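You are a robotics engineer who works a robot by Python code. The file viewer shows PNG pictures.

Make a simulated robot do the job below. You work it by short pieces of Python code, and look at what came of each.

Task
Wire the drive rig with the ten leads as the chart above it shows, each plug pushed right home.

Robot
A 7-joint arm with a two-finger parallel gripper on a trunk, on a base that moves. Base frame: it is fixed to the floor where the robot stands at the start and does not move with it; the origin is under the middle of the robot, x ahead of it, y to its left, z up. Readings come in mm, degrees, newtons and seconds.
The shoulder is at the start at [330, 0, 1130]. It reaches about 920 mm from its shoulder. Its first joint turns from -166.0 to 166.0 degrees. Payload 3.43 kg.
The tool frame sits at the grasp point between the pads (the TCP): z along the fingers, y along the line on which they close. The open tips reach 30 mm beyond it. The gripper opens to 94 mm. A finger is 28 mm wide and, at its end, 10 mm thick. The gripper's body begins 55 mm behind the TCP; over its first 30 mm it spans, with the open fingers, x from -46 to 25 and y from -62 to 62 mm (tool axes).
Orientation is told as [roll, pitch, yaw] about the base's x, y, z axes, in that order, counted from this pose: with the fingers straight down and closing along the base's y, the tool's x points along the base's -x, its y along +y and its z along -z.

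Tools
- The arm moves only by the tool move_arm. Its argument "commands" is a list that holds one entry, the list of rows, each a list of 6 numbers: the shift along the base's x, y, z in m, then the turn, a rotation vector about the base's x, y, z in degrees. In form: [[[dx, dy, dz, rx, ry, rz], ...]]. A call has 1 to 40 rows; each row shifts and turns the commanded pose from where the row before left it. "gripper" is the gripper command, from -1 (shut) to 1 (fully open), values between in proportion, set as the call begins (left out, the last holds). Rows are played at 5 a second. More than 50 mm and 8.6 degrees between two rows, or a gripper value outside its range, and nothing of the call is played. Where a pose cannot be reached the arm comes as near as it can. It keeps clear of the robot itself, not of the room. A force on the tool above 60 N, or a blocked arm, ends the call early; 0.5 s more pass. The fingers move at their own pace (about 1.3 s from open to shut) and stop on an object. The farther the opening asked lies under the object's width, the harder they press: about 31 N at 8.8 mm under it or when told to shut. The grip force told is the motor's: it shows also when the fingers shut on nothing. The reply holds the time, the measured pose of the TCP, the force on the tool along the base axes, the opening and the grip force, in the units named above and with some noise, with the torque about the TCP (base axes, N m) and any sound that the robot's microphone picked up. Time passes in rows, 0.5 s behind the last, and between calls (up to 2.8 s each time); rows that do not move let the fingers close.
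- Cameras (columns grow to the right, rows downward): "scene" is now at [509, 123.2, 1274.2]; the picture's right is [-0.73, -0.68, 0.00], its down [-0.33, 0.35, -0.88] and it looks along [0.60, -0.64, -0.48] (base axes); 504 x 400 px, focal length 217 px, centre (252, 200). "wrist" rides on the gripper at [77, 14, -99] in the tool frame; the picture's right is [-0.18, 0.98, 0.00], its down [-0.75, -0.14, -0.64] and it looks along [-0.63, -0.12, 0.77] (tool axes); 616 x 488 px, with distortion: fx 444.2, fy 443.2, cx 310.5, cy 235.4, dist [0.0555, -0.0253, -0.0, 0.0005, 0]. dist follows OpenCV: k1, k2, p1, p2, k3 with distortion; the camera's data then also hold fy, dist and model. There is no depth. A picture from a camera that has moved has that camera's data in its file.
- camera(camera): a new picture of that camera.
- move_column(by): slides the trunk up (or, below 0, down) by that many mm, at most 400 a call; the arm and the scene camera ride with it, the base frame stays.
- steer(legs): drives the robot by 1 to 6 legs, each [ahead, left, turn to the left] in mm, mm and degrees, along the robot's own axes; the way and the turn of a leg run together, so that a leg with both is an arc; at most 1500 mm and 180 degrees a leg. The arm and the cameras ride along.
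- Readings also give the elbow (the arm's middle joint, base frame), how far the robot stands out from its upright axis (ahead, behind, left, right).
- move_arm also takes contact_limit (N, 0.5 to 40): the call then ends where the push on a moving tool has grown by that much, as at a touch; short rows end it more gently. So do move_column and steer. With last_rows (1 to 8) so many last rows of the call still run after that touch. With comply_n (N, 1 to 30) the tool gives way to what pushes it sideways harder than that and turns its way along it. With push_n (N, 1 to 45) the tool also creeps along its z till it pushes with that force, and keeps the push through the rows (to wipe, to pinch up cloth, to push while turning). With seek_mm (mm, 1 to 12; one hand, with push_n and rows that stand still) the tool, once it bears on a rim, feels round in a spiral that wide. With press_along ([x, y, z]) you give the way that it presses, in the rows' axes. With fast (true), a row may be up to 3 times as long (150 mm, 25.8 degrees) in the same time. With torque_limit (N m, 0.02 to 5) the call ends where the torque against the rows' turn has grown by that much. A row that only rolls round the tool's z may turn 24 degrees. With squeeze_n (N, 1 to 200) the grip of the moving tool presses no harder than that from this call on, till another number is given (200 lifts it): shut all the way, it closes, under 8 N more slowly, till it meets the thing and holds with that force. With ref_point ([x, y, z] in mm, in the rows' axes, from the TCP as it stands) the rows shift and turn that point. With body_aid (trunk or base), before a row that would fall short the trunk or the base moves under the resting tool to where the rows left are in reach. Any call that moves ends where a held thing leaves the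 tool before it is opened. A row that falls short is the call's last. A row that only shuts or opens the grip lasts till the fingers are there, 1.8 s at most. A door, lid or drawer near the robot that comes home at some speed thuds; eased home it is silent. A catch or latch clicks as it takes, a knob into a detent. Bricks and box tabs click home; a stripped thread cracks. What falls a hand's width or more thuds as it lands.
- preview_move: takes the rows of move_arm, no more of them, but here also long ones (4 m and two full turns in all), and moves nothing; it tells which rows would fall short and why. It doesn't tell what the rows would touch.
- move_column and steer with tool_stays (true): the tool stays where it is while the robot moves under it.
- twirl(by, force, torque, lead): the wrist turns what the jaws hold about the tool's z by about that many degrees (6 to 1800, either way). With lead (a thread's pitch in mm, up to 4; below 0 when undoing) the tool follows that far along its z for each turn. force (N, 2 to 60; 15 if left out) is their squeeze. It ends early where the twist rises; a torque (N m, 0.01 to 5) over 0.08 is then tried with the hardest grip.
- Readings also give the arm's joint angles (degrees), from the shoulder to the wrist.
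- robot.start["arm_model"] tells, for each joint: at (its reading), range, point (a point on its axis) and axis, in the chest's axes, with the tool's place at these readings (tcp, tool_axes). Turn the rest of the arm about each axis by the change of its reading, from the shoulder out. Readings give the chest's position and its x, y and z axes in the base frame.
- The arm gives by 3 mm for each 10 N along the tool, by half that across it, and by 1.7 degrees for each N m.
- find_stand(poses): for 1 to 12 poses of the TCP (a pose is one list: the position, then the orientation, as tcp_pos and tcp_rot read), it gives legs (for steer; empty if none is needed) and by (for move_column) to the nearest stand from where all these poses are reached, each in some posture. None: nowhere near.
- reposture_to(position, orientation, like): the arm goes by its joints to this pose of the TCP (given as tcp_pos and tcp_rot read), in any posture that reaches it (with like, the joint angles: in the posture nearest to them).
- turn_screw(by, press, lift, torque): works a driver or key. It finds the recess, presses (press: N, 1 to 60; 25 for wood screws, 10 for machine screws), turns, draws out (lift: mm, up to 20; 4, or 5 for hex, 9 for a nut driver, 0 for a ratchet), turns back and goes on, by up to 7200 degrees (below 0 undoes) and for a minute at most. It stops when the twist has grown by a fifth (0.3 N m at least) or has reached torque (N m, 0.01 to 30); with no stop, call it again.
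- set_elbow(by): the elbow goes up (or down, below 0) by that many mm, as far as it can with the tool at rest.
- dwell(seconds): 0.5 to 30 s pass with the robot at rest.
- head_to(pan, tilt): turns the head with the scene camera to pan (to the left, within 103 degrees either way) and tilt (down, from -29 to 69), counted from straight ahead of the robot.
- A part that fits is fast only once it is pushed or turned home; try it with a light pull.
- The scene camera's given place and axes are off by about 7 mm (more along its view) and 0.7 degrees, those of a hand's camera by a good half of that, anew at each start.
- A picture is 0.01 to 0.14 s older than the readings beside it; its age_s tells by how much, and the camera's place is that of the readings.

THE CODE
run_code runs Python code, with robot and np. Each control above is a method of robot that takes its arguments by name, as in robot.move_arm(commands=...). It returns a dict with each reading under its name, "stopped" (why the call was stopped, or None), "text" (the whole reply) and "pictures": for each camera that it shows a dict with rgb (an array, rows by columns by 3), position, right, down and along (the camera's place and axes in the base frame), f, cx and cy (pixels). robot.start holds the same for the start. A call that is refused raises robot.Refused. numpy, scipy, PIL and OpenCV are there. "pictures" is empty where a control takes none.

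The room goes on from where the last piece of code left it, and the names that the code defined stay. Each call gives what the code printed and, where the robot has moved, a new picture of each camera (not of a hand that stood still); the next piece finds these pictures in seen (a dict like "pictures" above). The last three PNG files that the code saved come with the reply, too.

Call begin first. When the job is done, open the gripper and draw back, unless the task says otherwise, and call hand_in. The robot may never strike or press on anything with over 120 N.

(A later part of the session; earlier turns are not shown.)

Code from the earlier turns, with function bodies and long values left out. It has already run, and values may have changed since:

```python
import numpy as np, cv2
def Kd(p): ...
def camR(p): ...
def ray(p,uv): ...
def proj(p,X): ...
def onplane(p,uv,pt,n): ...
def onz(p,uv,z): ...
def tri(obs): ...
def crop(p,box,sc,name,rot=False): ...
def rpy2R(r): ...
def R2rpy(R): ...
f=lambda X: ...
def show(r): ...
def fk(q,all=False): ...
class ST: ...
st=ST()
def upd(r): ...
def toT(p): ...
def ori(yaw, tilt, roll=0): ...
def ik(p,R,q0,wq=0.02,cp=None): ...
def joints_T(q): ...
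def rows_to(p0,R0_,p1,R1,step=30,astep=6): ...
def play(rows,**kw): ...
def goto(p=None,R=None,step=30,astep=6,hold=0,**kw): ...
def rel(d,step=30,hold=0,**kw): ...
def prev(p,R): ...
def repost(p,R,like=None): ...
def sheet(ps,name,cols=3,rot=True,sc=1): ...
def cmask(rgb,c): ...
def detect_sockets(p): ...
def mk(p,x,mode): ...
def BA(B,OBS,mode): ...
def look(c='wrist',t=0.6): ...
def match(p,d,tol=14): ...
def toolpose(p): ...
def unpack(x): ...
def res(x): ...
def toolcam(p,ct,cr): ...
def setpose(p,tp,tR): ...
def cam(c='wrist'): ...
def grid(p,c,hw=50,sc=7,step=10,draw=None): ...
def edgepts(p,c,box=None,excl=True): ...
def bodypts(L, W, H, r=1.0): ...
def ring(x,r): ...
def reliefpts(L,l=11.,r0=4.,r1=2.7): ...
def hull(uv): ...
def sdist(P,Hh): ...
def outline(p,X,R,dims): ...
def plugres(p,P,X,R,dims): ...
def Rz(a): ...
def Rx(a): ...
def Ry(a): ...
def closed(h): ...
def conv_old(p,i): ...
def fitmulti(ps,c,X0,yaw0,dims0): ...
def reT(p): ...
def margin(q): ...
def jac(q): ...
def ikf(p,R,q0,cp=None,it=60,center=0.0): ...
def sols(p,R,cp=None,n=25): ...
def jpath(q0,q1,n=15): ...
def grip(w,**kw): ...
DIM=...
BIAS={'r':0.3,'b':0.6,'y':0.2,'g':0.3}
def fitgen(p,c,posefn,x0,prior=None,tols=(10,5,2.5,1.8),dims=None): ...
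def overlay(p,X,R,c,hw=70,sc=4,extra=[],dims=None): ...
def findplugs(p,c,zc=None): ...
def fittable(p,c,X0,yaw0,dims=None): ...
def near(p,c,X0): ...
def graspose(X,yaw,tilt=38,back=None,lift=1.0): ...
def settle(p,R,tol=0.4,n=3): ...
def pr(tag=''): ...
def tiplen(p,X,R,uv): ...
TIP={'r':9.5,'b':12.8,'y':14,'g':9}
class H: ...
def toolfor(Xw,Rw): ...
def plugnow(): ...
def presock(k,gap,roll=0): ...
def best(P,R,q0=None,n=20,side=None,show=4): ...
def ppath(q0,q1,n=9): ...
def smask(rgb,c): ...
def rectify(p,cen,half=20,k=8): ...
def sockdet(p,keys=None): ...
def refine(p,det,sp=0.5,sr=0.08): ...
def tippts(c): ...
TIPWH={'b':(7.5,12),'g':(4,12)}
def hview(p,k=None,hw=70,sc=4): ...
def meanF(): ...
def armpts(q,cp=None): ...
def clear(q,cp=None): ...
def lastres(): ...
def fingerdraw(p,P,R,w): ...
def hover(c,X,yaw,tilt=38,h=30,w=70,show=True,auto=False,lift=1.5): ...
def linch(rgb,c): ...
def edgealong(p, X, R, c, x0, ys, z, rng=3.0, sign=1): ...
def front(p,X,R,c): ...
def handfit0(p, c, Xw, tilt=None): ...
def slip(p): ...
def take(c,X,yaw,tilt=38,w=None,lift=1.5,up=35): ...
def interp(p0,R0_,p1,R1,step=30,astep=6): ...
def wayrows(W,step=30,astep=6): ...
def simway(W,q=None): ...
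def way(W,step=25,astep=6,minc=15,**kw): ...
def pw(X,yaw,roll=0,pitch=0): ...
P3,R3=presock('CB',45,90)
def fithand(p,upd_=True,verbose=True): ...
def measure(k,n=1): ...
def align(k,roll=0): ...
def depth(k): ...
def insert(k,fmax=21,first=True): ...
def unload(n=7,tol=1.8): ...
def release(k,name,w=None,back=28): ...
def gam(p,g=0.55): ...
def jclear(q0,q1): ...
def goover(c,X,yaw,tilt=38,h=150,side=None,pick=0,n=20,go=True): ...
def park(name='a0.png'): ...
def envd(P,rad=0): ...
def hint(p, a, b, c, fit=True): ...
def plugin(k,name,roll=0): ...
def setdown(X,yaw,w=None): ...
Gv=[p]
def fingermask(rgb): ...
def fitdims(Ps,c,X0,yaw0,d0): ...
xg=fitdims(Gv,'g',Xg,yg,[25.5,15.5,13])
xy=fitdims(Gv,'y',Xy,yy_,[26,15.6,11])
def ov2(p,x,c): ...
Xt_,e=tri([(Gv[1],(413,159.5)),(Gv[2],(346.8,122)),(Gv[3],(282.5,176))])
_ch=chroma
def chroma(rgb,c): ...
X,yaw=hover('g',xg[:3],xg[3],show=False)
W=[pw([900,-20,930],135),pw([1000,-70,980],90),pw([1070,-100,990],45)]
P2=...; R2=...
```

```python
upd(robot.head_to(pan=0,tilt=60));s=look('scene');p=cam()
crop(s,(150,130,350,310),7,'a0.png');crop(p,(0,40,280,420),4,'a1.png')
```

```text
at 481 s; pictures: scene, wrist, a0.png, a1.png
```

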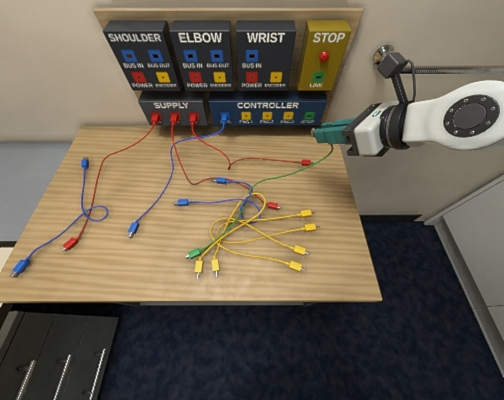

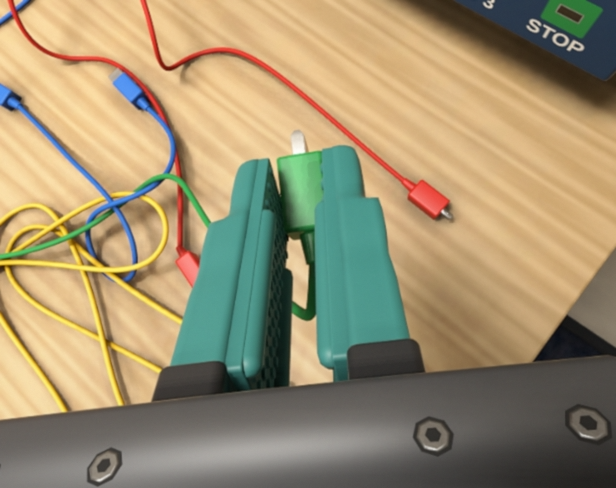

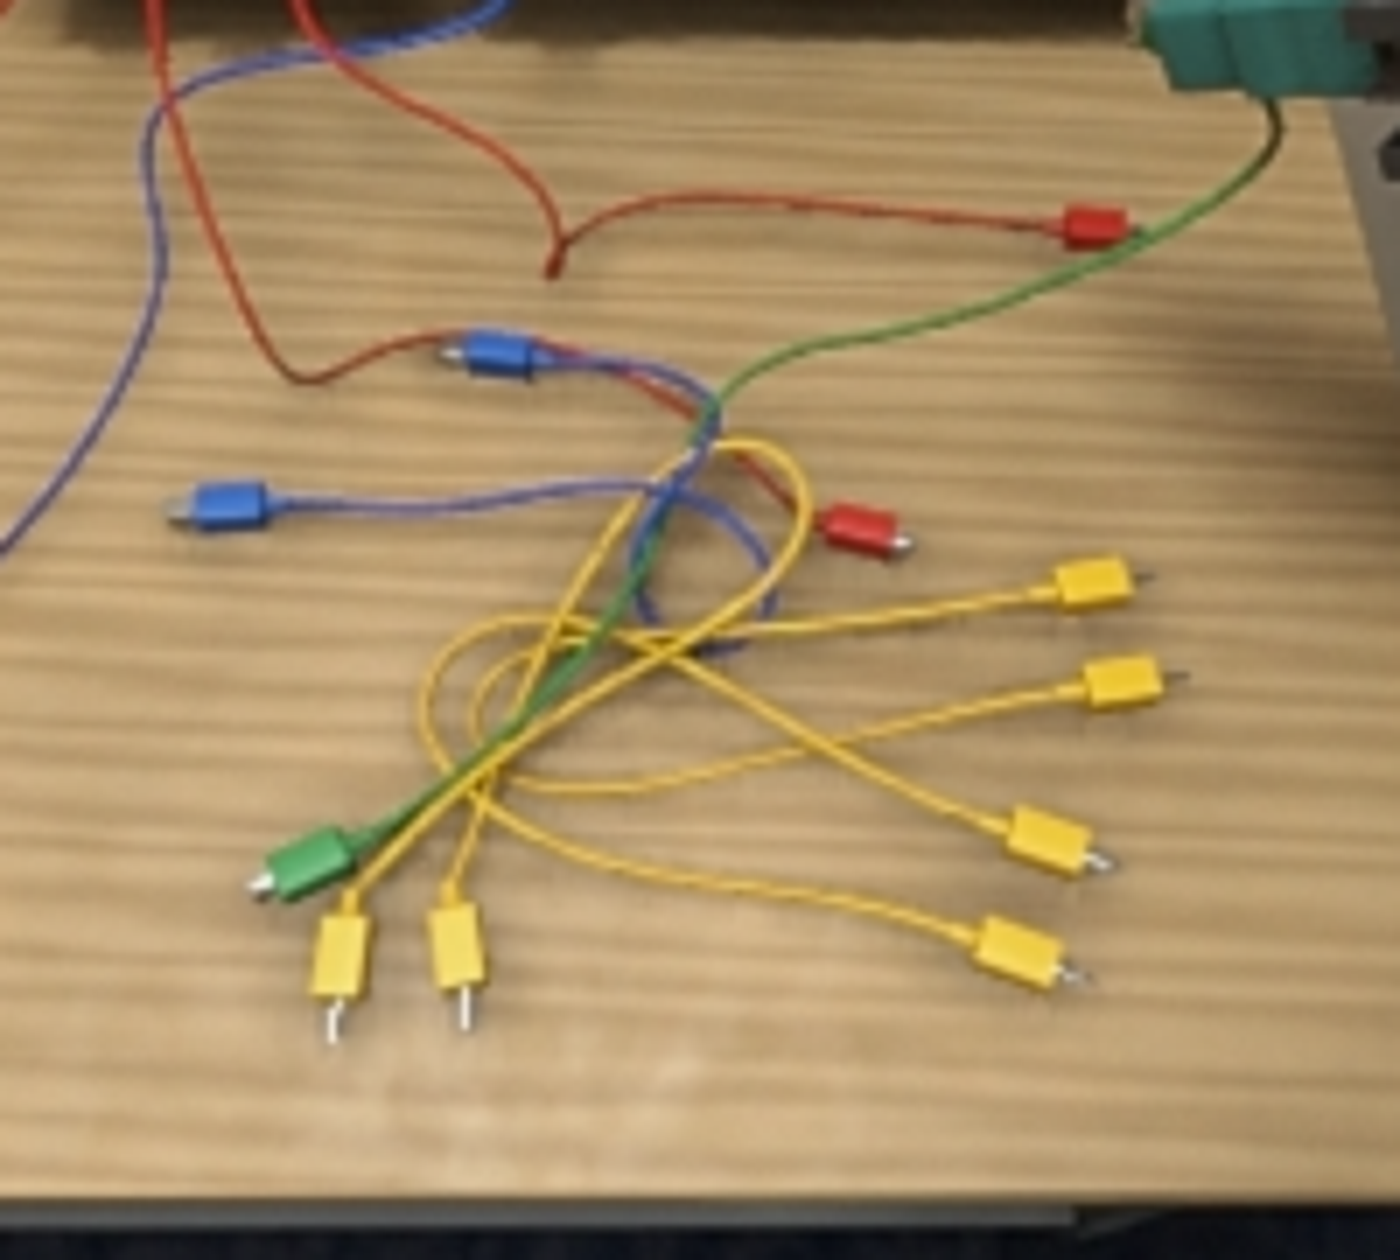

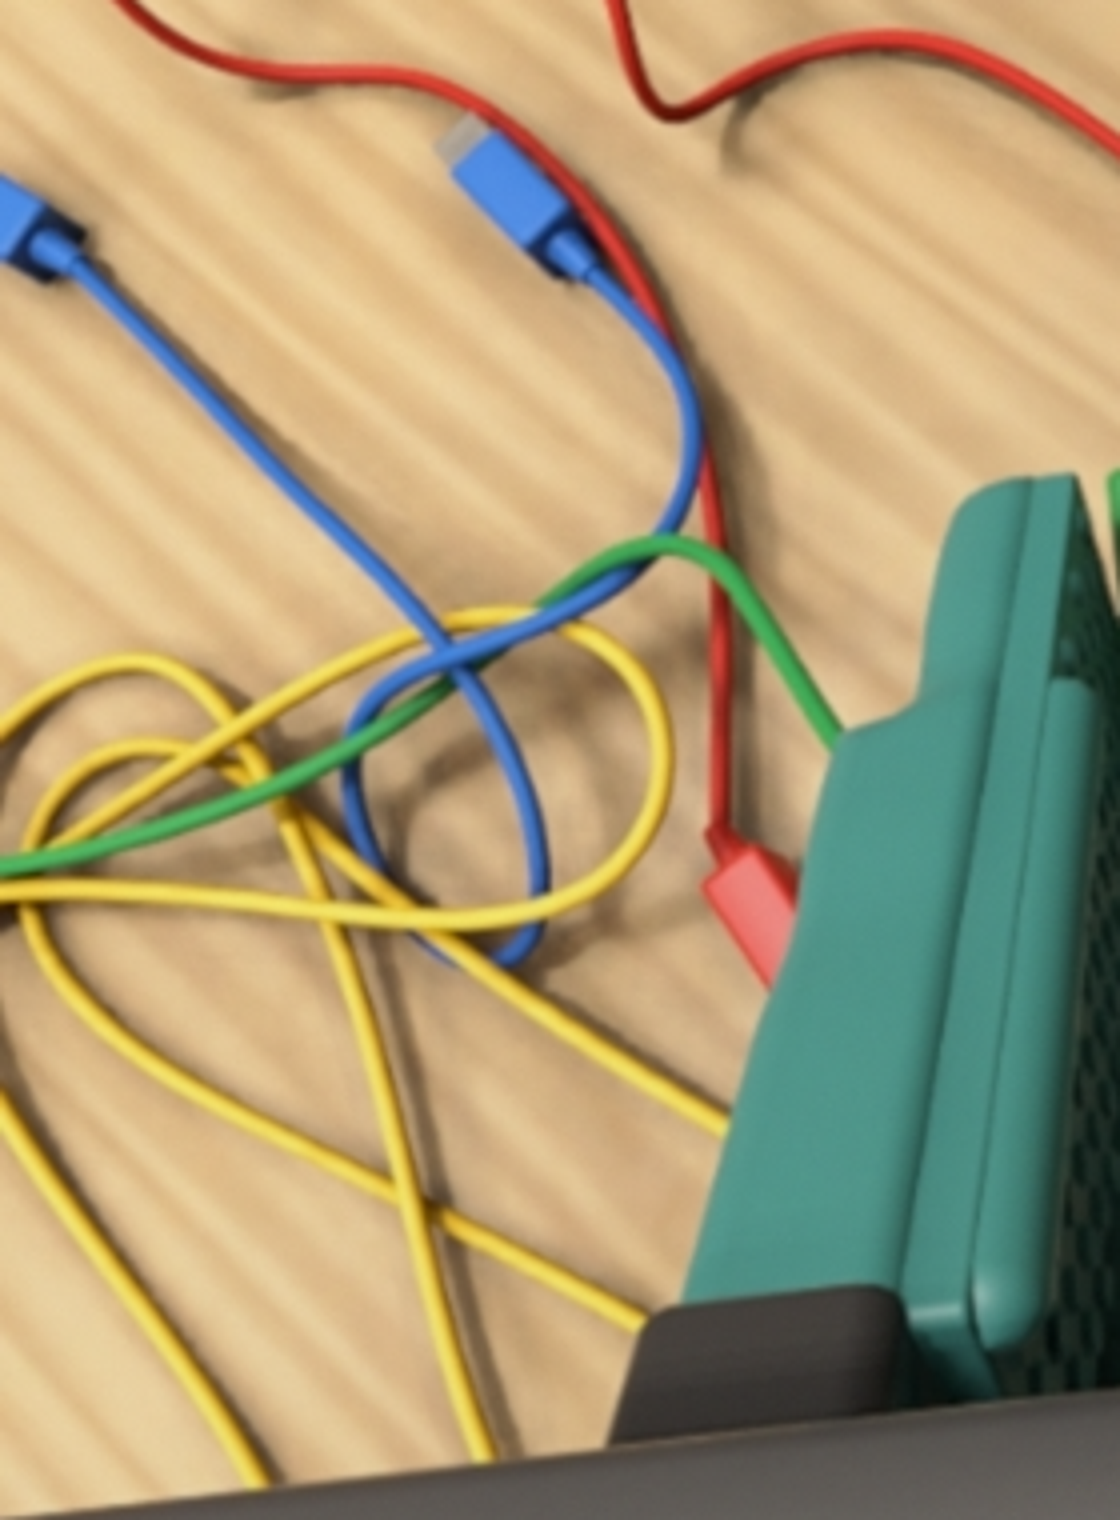

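```python
upd(robot.head_to(pan=0,tilt=48))
W=[pw([1080,-310,1080],35),pw([1070,-280,1150],30)];simway(W)
G=[]
for w_ in W:
    if not way([w_],step=10,astep=3): break
    G.append(look('scene'))
upd(robot.move_column(by=60,contact_limit=5));pr();G.append(look('scene'))
upd(robot.move_column(by=60,contact_limit=5));pr();G.append(look('scene'))
sheet([g['rgb'][110:350,150:400] for g in G],'a0.png',2,False,3.3)
```

```text
sim [1050. -331. 1103.] [  53.  123. -125.  127.   -2.  -19.  -59.] clear [242. 162.] err 0.0
  sim [1039. -298. 1173.] [  56.  124. -106.  136.   34.  -33.  -84.] clear [317. 198.] err 0.0
   every row is in reach
clear 291 183 p [1049.4 -329.4 1103. ] F [ 0.3 -0.1 -0.6] M [ 0.02  0.05 -0.04] w 15.1 gf 30.9 q [  59.  104. -111.  133.   28.  -35. -102.] el [ 755. -709. 1318.] t 486.3 
clear 340 225 p [1040.  -298.8 1173.2] F [-0.6  0.2 -1.5] M [-0.   -0.02  0.01] w 15.1 gf 31.4 q [ 57. 111. -99. 137.  42. -44. -98.] el [ 756. -687. 1364.] t 489.1 
 p [1038.6 -299.1 1233.4] F [-0.5  0.7 -0.3] M [0.   0.   0.03] w 15.1 gf 31.0 q [ 57. 111. -98. 137.  42. -45. -99.] el [ 758. -689. 1417.] t 494.2 
 p [1040.7 -298.3 1292.2] F [ 0.6  0.  -0.8] M [-0.04  0.    0.  ] w 15.1 gf 31.2 q [ 57. 111. -98. 137.  42. -45. -99.] el [ 758. -687. 1476.] t 499.0
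at 500 s; pictures: scene, wrist, a0.png
```

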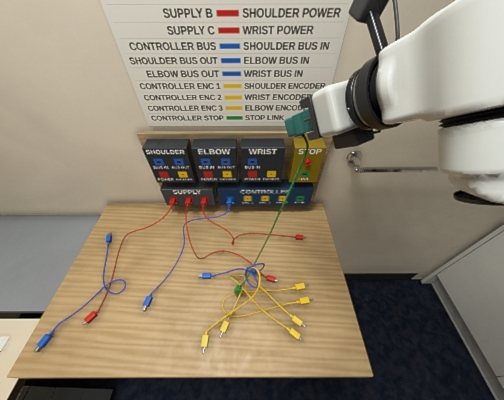

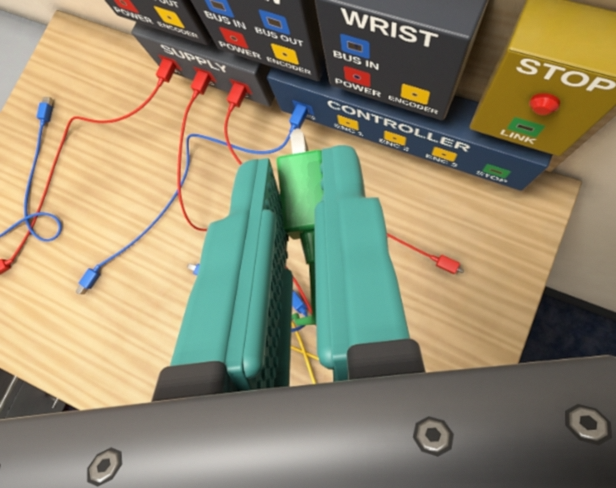

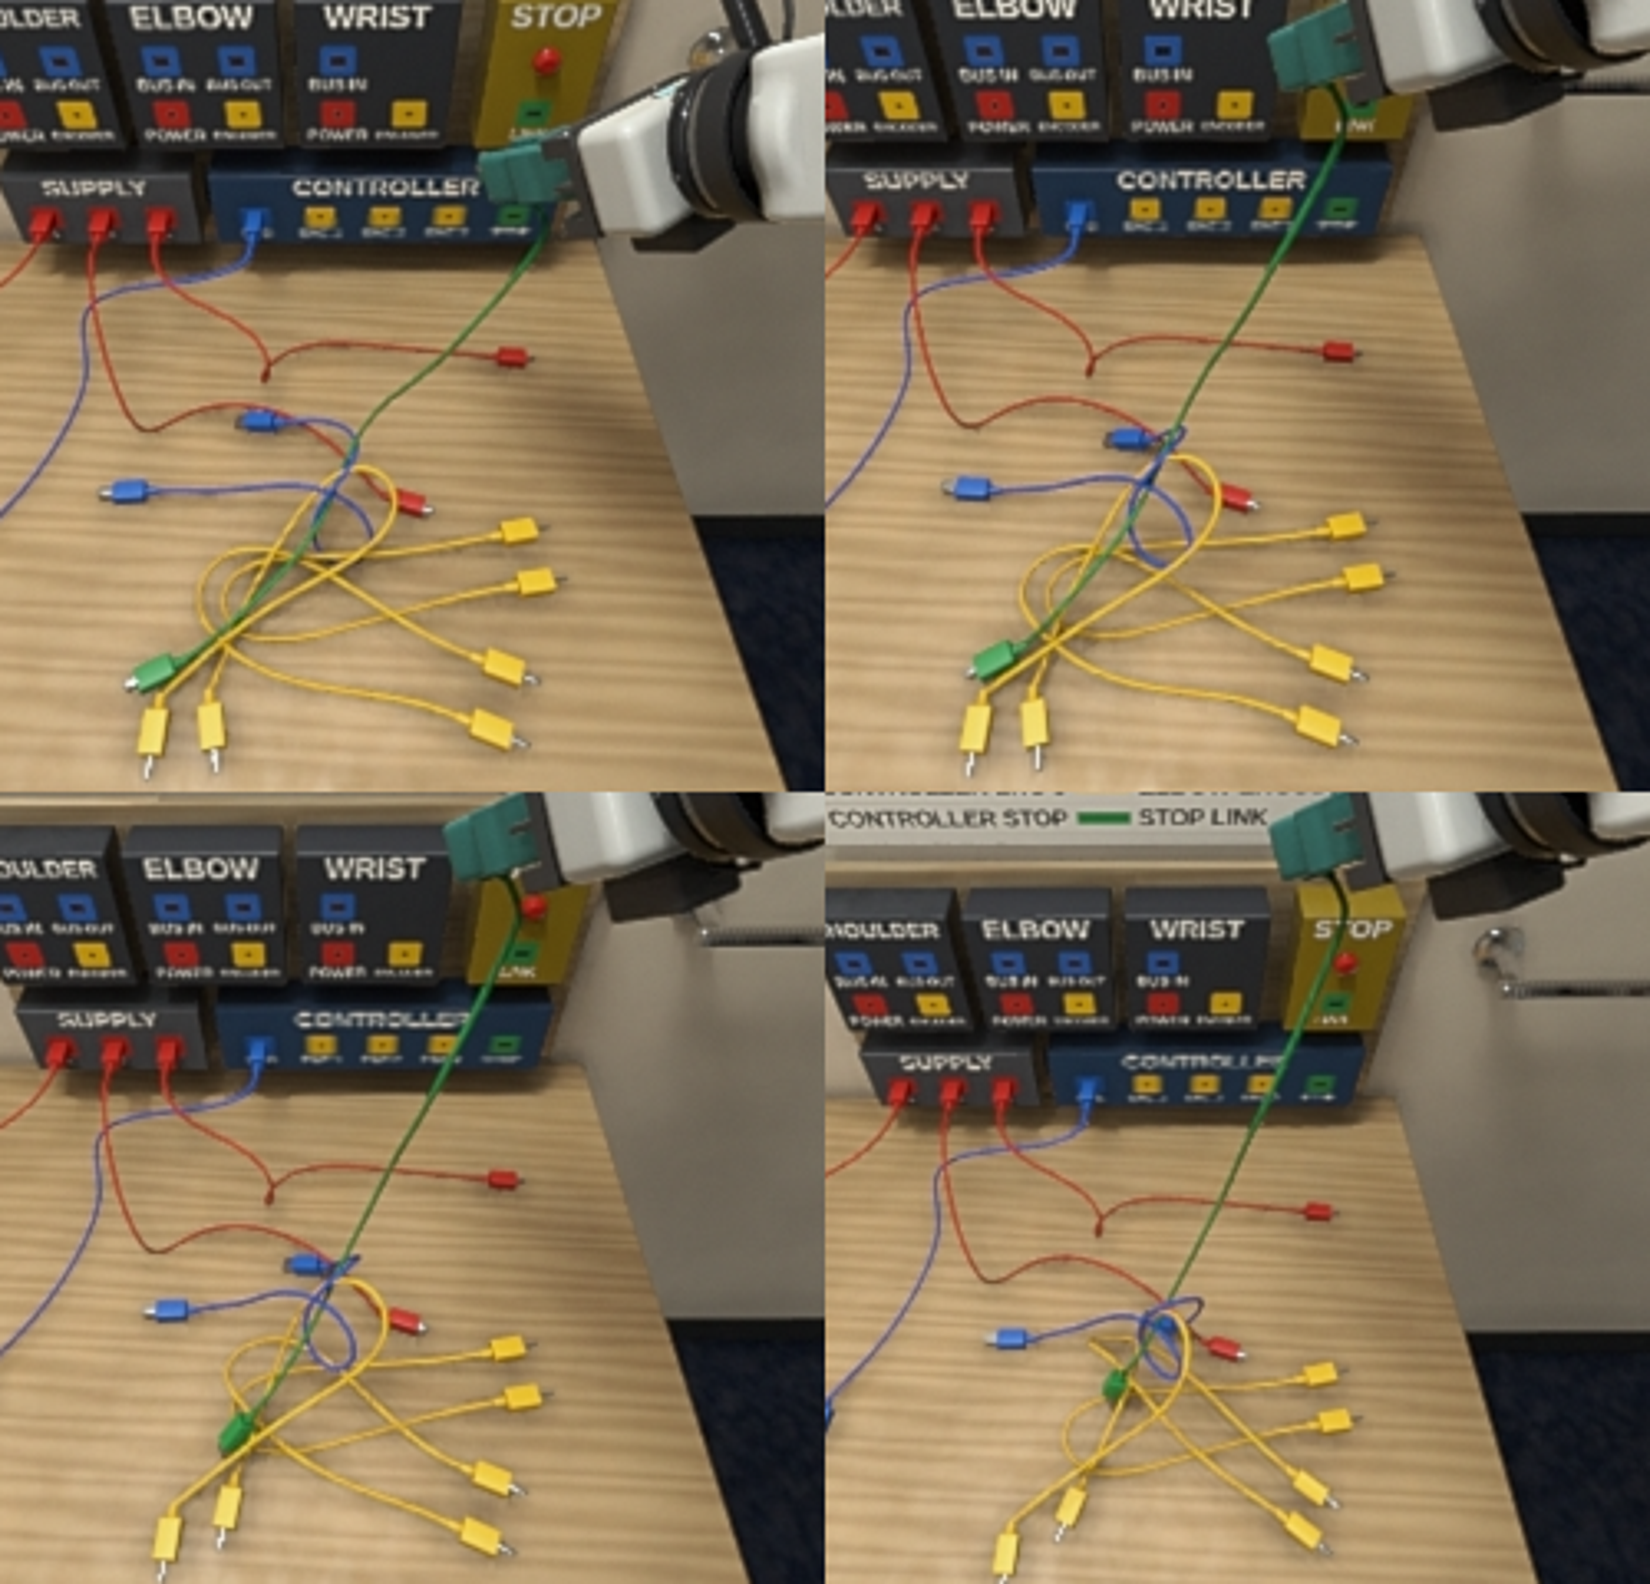

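```python
G=[]
upd(robot.move_column(by=50,contact_limit=5));pr();G.append(look('scene',1))
rel([0,0,40],step=5);pr();G.append(look('scene',1))
sheet([g['rgb'][220:370,180:330] for g in G],'a0.png',2,False,6)
```

```text
p [1038.6 -300.  1343.3] F [-0.8  0.4 -0.2] M [0.   0.   0.01] w 15.1 gf 31.0 q [ 57. 110. -98. 137.  42. -45. -99.] el [ 760. -686. 1530.] t 503.4 
 p [1040.  -299.3 1382.6] F [-0.8  0.1 -1. ] M [0. 0. 0.] w 15.1 gf 30.9 q [  58.  110.  -89.  137.   53.  -49. -106.] el [ 753. -690. 1530.] t 506.3
at 507 s; pictures: scene, wrist, a0.png
```

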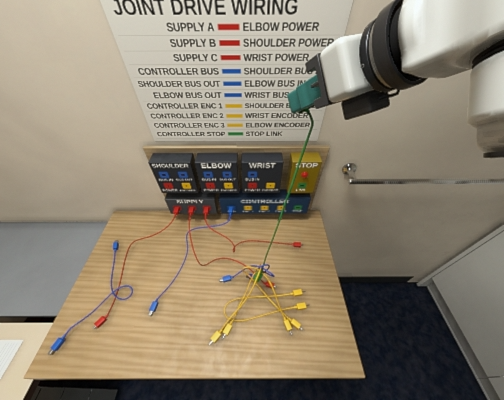

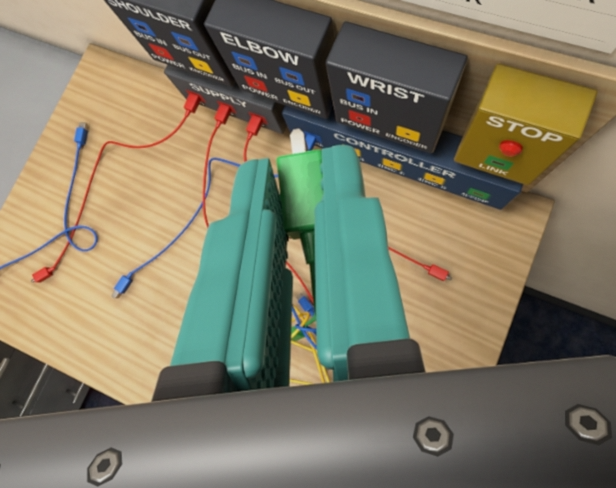

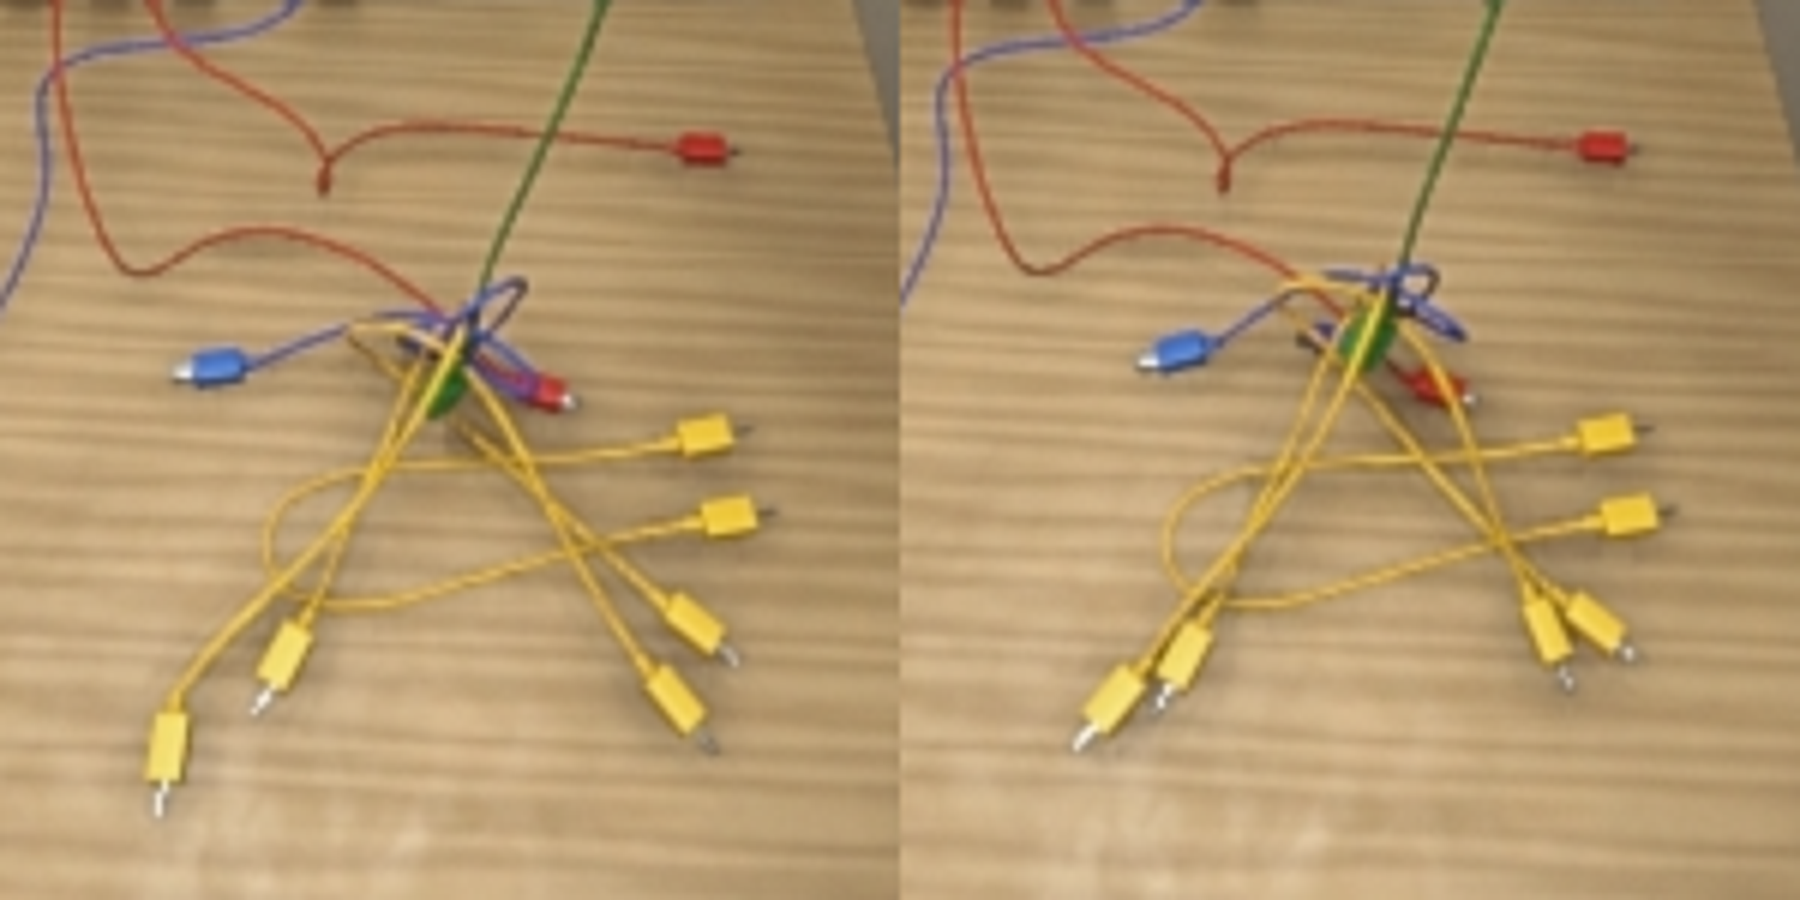

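```python
G=[]
rel([5,-10,-40],step=5);pr();G.append(look('scene'))
upd(robot.move_column(by=-60,contact_limit=5));pr();G.append(look('scene'))
rel([30,-50,-30],step=6);pr();G.append(look('scene'))
upd(robot.move_column(by=-110));pr();G.append(look('scene'))
sheet([g['rgb'][190:370,160:370] for g in G],'a0.png',2,False,4.2)
```

```text
p [1043.7 -308.9 1342.5] F [-0.2 -0.2 -0.5] M [-0.03  0.01 -0.03] w 15.1 gf 30.7 q [  58.  105.  -94.  137.   46.  -49. -106.] el [ 760. -699. 1492.] t 509.6 
 p [1045.7 -309.8 1282. ] F [-0.5 -0.1 -0.5] M [ 0.01  0.   -0.03] w 15.1 gf 31.0 q [  58.  104.  -95.  137.   45.  -49. -106.] el [ 758. -700. 1433.] t 514.5 
 p [1074.3 -358.1 1254.2] F [-1.   0.1  0.7] M [0.03 0.01 0.  ] w 15.1 gf 31.1 q [  62.  101.  -99.  132.   44.  -42. -113.] el [ 743. -722. 1412.] t 517.6 
 p [1075.6 -358.6 1143.6] F [ 0.4  0.6 -0.1] M [-0.03  0.05 -0.01] w 15.1 gf 30.7 q [  62.  102.  -99.  132.   44.  -42. -114.] el [ 741. -720. 1304.] t 520.1
at 521 s; pictures: scene, wrist, a0.png
```

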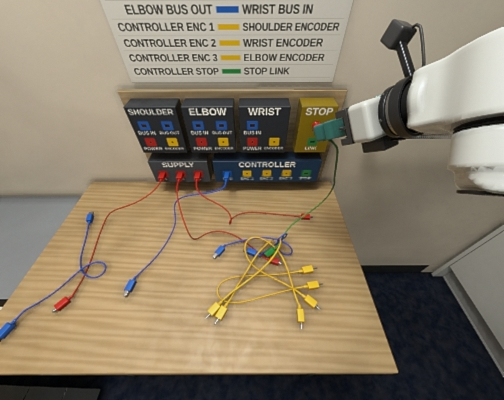

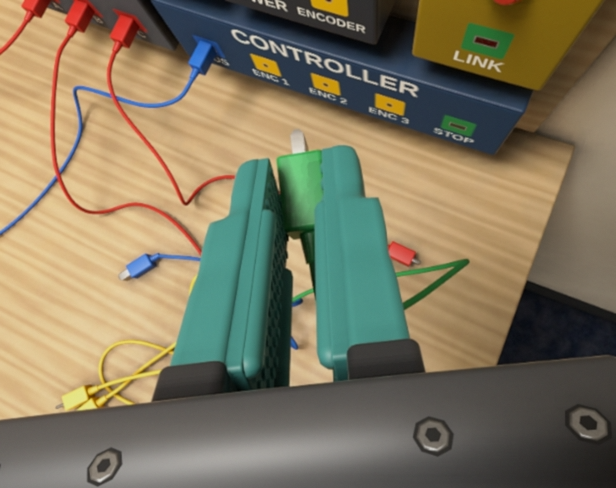

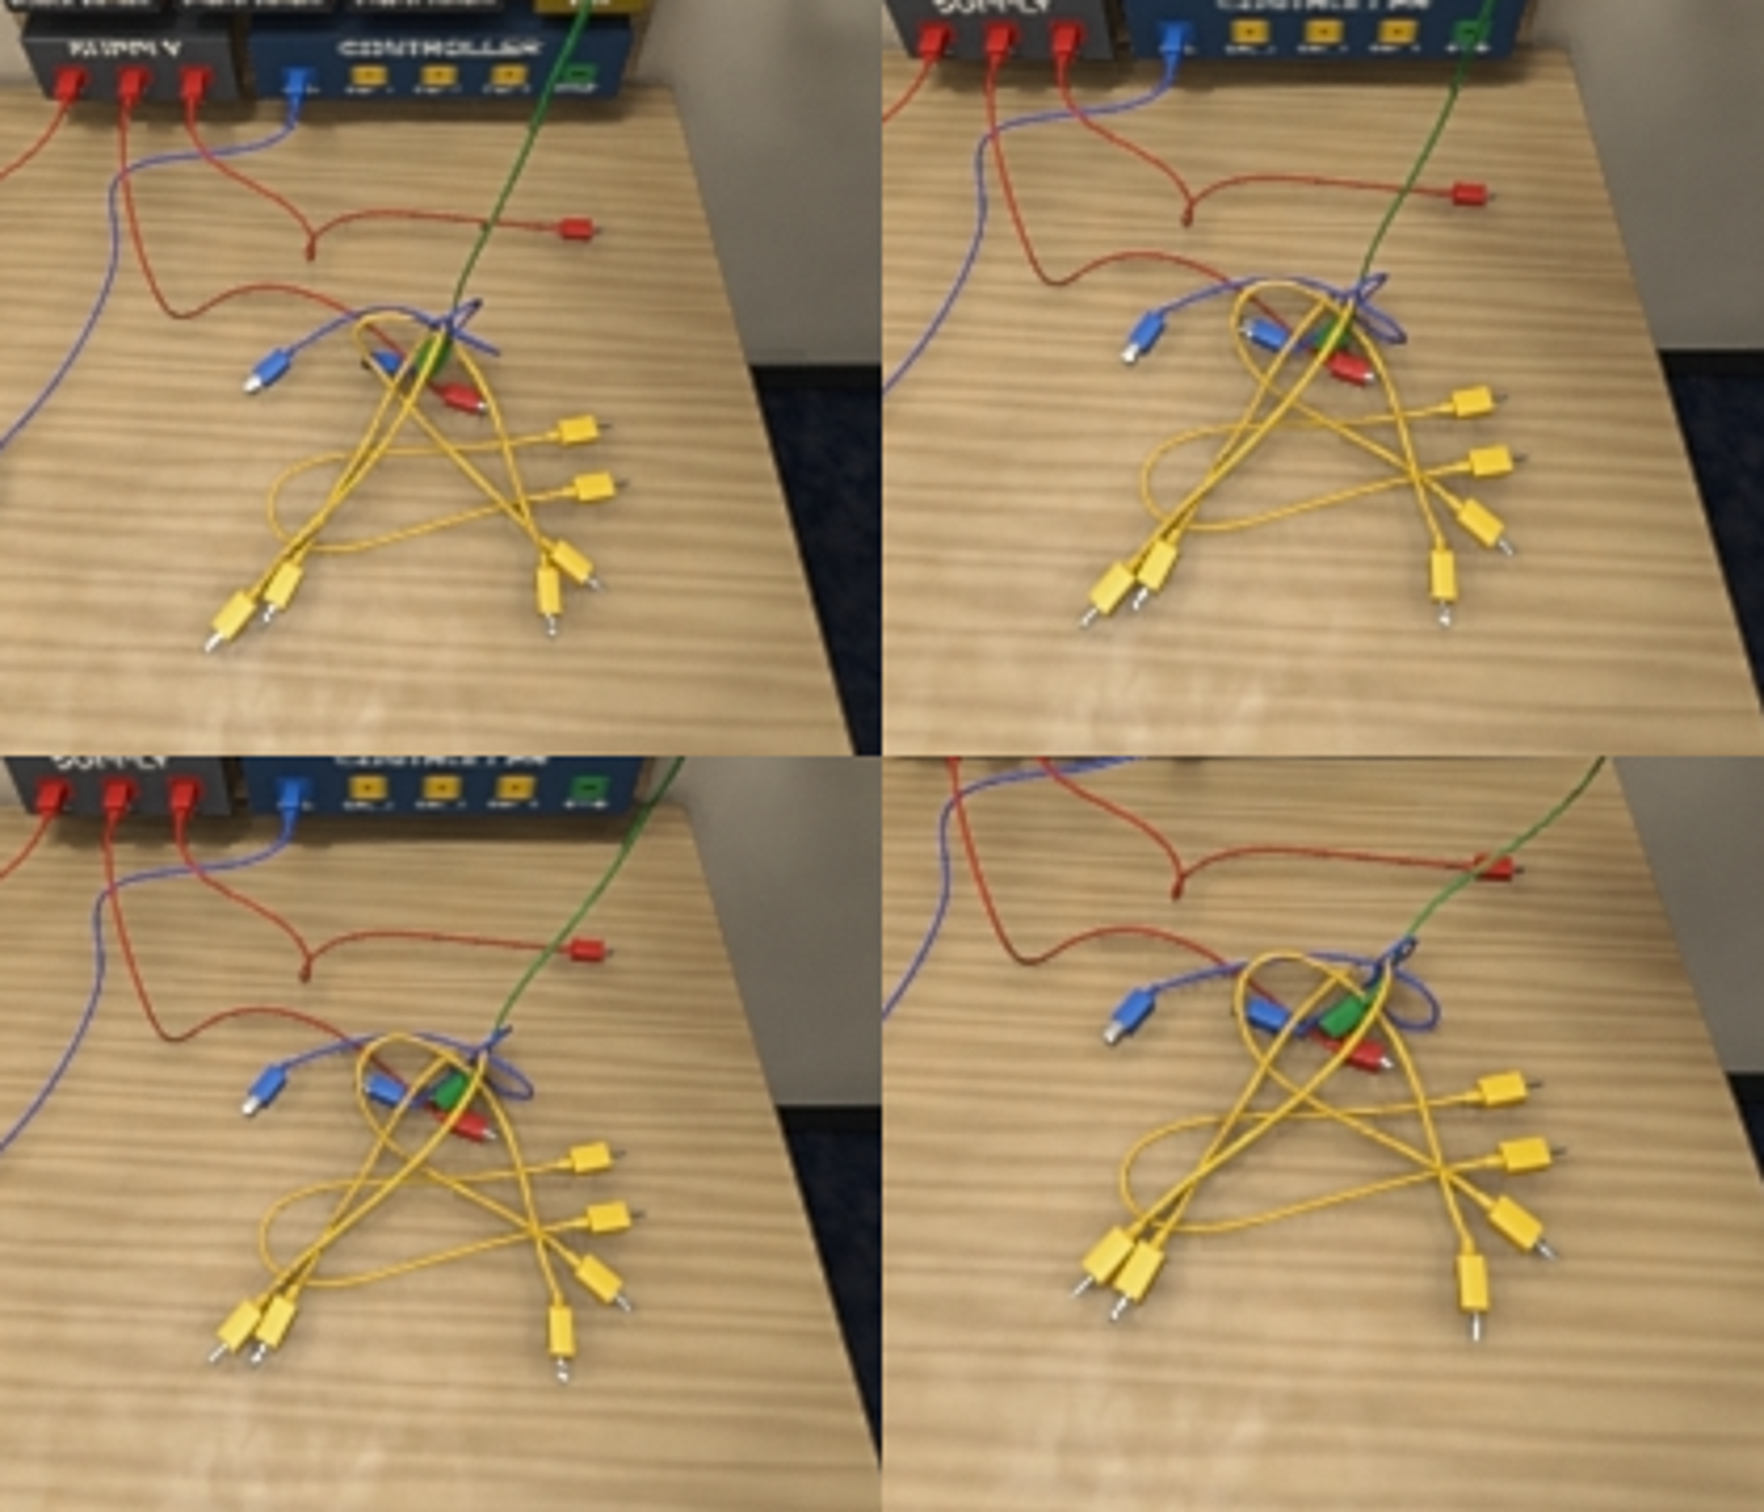

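```python
way([pw([1130,-380,1010],10,40)],step=15,astep=5)
P2,R2=pw([1170,-387,975],0,90)
q,e=ikf(P2,R2,[66,68,-110,108,100,15,-125]);print(q,e);ppath(st.q,q,7)
qq=q
for a,b in interp(P2,R2,*presock('CS',-9,90)): qq,e=ikf(a,b,qq)
print('end',qq.round(0),clear(qq))
```

```text
clear 230 134 p [1095.1 -403.1 1027.1] F [-0.5  0.6 -0.4] M [ 0.07 -0.03  0.02] w 15.1 gf 31.1 q [  70.   70. -102.  123.   36.  -34.  -98.] el [ 688. -732. 1098.] t 522.9 
[  65.83   71.68 -110.46  108.94  110.24   16.98 -133.45] 0.002015384395054403
[1128. -381. 1010.] [10. -0. 40.] [231. 134.]
[1120. -356.  994.] [15.  2. 49.] [213. 117.]
[1117. -340.  988.] [18.  2. 58.] [201. 110.]
[1121. -334.  988.] [18.  0. 67.] [196. 105.]
[1133. -340.  988.] [15. -1. 76.] [166. 103.]
[1150. -358.  985.] [ 8. -1. 84.] [138. 104.]
[1170. -387.  975.] [ 0.  0. 90.] [111. 109.]
end [  50.   65. -115.   79.   74.   28.  -96.] (np.float64(54.07428125768956), np.float64(25.098279152647592))
at 523 s; pictures: scene, wrist
```

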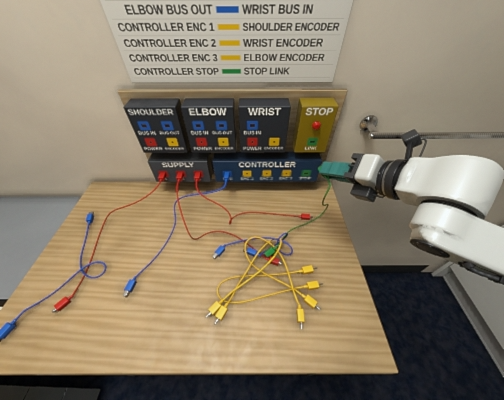

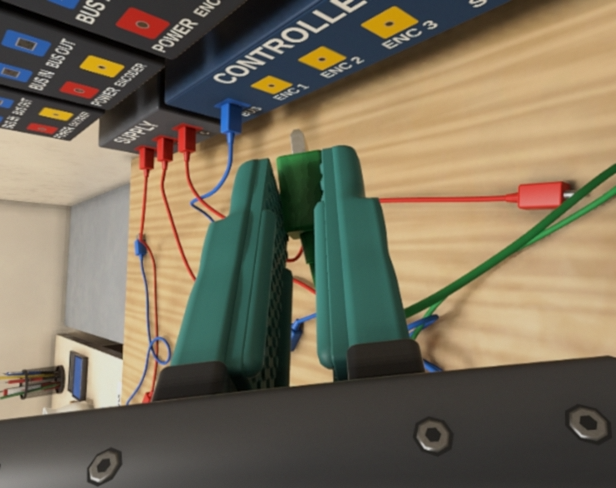

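```python
repost(P2,R2,q);pr(str(np.round(clear(st.q))))
P3,R3=presock('CS',30,90);P3[2]+=15
way([(P3,R3)],step=15,hold=1)
q_,d,Rw=measure('CS');s=cam('scene')
crop(s,(220,120,480,320),4,'a1.png');sheet([hview(q_,'CS')],'a0.png',1,False)
```

```text
Traceback (most recent call last):
  File "code82", line 2, in <module>
    repost(P2,R2,q);pr(str(np.round(clear(st.q))))
    ~~~~~~^^^^^^^^^
Refused: it found no way there; nothing moved
at 523 s; pictures: scene, wrist
```

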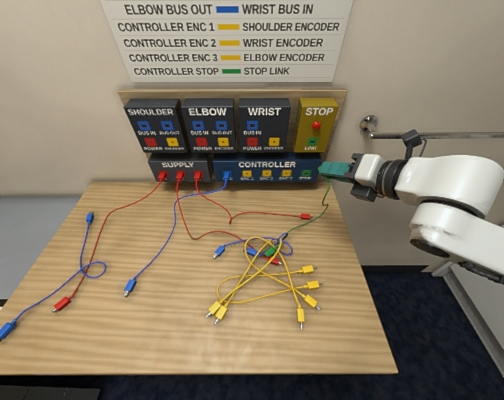

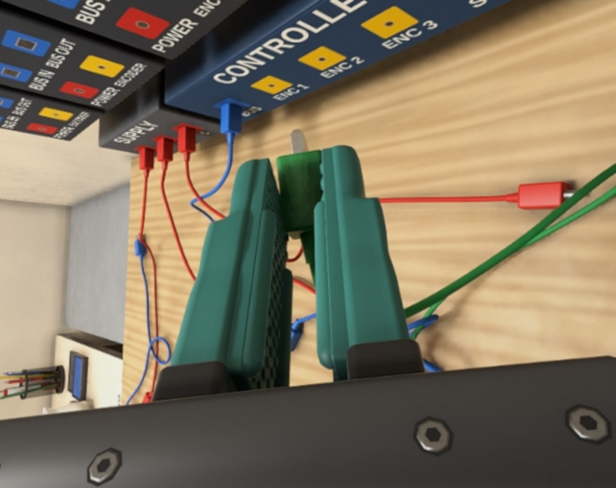

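```python
for W in ([pw([1130,-380,1000],25,55),pw([1150,-387,975],10,80),pw([1170,-387,960],0,90),presock('CS',13,90)],
          [pw([1130,-380,1000],10,70),pw([1170,-387,960],0,90),presock('CS',13,90)]):
    simway(W);print()
for tgt,q0 in ((pw([1160,-387,960],0,90),[66,70,-110,108,105,16,-130]),(pw([1150,-387,960],0,90),[68,76,-116,110,115,22,-135])):
    q,e=ikf(*tgt,q0);print(q.round(0),e)
    try: repost(*tgt,q);pr(str(np.round(clear(st.q))));break
    except robot.Refused as ex: print(ex)
```

```text
sim [1105. -413. 1013.] [  57.  103. -131.  111.   70.   23. -104.] clear [172.  80.] err 0.0
  sim [1118. -416.  979.] [  62.   86. -123.  109.   88.   24. -111.] clear [164.  83.] err 0.0
  sim [1134. -410.  960.] [  61.   78. -119.  107.  105.   28. -124.] clear [99. 97.] err 0.0
  sim [1191. -410.  888.] [  51.   70. -122.   85.   85.   32. -104.] clear [61. 25.] err 0.0
   every row is in reach

  sim [1098. -408. 1008.] [  74.   66. -105.  117.   55.  -10.  -99.] clear [193. 120.] err 0.0
  sim [1134. -410.  960.] [  72.   48. -101.  106.   55.   -2.  -98.] clear [123.  97.] err 0.0
  sim [1191. -410.  888.] [  56.   57. -109.   83.   61.   20.  -93.] clear [50. 25.] err 0.0
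   every row is in reach

[  67.   70. -112.  109.  107.   17. -133.] 0.000897335216690363
it found no way there; nothing moved
[  67.   72. -115.  111.  108.   20. -132.] 0.0033715664517458984
it found no way there; nothing moved
at 523 s; pictures: scene, wrist
```

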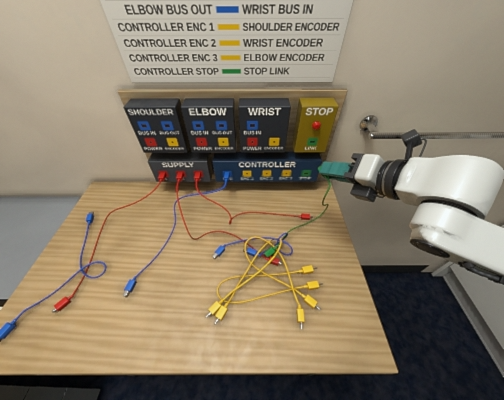

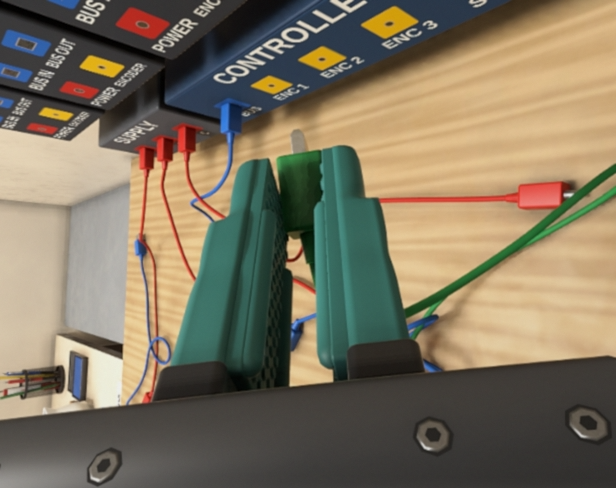

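```python
W=[pw([1130,-380,1000],25,55),pw([1150,-387,975],10,80),pw([1170,-387,960],0,90)]
way(W,step=12,astep=3,minc=40)
simway([presock('CS',13,90)])
s=look('scene');crop(s,(220,120,480,320),4,'a1.png')
```

```text
clear 170 78 p [1108.  -411.3 1013.6] F [ 0.  -0.4  0.5] M [ 0.05 -0.01 -0.02] w 15.1 gf 30.9 q [  56.  103. -131.  110.   71.   23. -105.] el [ 763. -705. 1292.] t 524.8 
clear 165 100 p [1117.  -416.2  978.6] F [-1.2 -0.9 -0.6] M [-0.02  0.02  0.01] w 15.1 gf 30.5 q [  63.   85. -122.  109.   87.   22. -111.] el [ 733. -729. 1178.] t 527.1 
clear 100 98 p [1134.3 -410.9  961.5] F [-0.6 -0.7 -0.3] M [ 0.01 -0.01 -0.01] w 15.1 gf 31.1 q [  62.   77. -118.  108.  105.   27. -125.] el [ 733. -718. 1131.] t 529.2 
  sim [1191. -410.  888.] [  51.   69. -121.   85.   84.   31. -103.] clear [61. 25.] err 0.0
   every row is in reach
at 530 s; pictures: scene, wrist, a1.png
```

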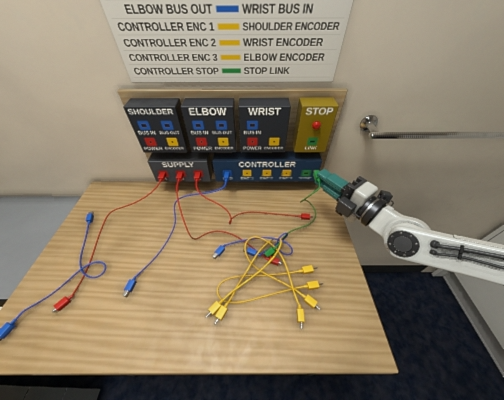

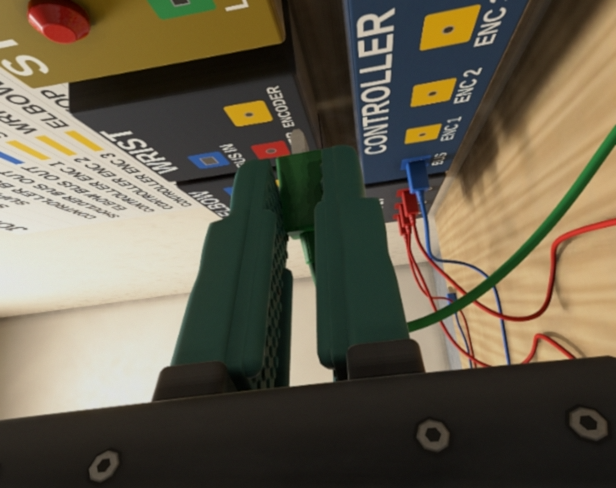

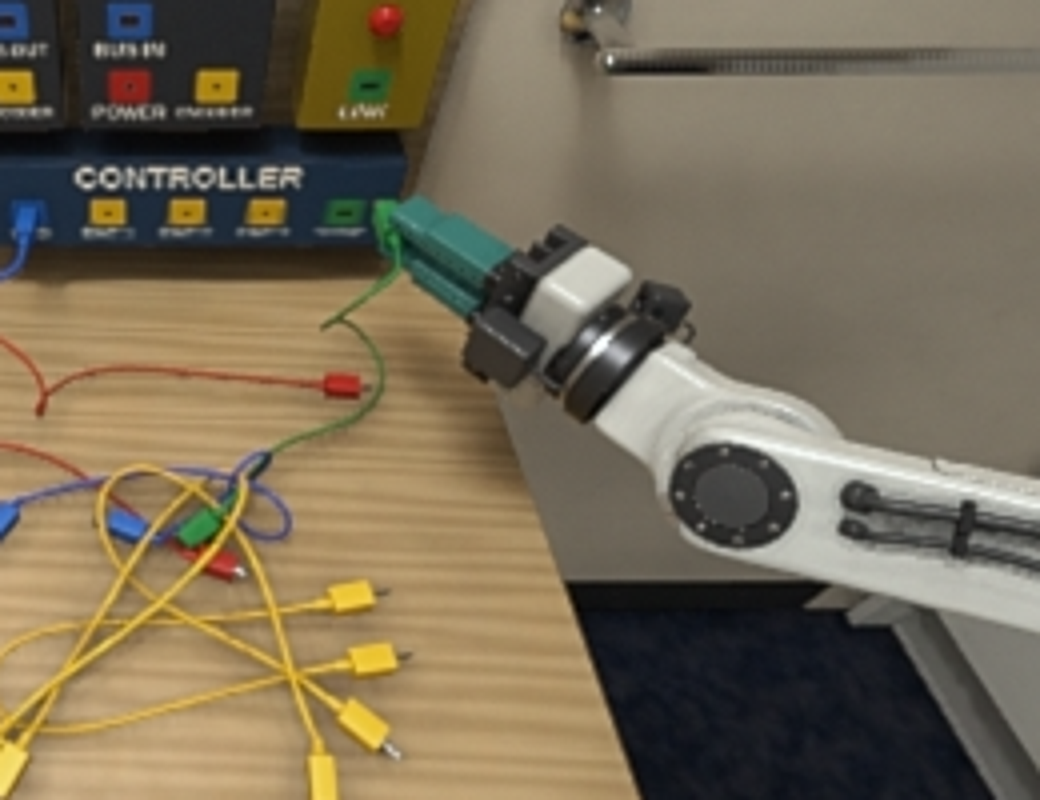

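```python
p=look();det=sockdet(p);print({k:v[1].round(1) for k,v in det.items()});print(refine(p,det,3,.3)[1])
P3,R3=presock('CS',30,90);P3[2]+=10
way([(P3,R3)],step=15,hold=1)
p=look();det=sockdet(p);print({k:v[1].round(1) for k,v in det.items()});print(refine(p,det,3,.3)[1])
print(align('CS',90))
```

```text
{'E3': array([-0.3,  0.6]), 'WP': array([-1. , -0.2]), 'WI': array([-1. , -0.4])}
[-0.77 -0.87 -0.37  0.03 -0.01  0.02]
clear 61 32 p [1174.  -410.8  896.3] F [ 0.5 -0.9  0.1] M [-0.01 -0.    0.01] w 15.1 gf 31.2 q [  55.   70. -121.   90.   87.   30. -108.] el [ 762. -673. 1086.] t 531.8 
{'E3': array([-0.4,  0.5]), 'CS': array([0.1, 0.5]), 'WP': array([-0.9,  0. ])}
[-0.22 -0.62 -0.42 -0.06 -0.1   0.02]
clear 61 25 p [1190.8 -410.1  887.6] F [-1.   0.2 -1.1] M [ 0.01 -0.02  0.  ] w 15.1 gf 30.9 q [  52.   69. -121.   85.   85.   31. -104.] el [ 774. -662. 1085.] t 534.2 
slip 0.25 seen {'CS': [1.1, 0.2], 'WP': [0.8, 0.4], 'WE': [0.6, 0.4]} corr [ 0.36 -0.39 -0.19] tip-sock [-13.75  -0.02  -2.01] ypr [ 0.   0.3 89.7]
slip 0.3 seen {'CS': [0.8, 0.4], 'WP': [-0.4, -0.1], 'WE': [-0.1, -0.1]} corr [ 0.08 -0.68 -0.44] tip-sock [-10.71  -0.24   0.38] ypr [ 0.  -0.2 90.2]
slip 0.3 seen {'CS': [0.4, 0.1], 'WP': [-0.9, -0.7], 'WE': [-0.9, -0.8]} corr [-0.05 -0.49 -0.13] tip-sock [-7.95 -0.29  0.08] ypr [ 0.  -0.1 90.2]
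clear [63. 26.] [-0.15 -0.06  0.03]
True
at 538 s; pictures: scene, wrist, a0.png
```

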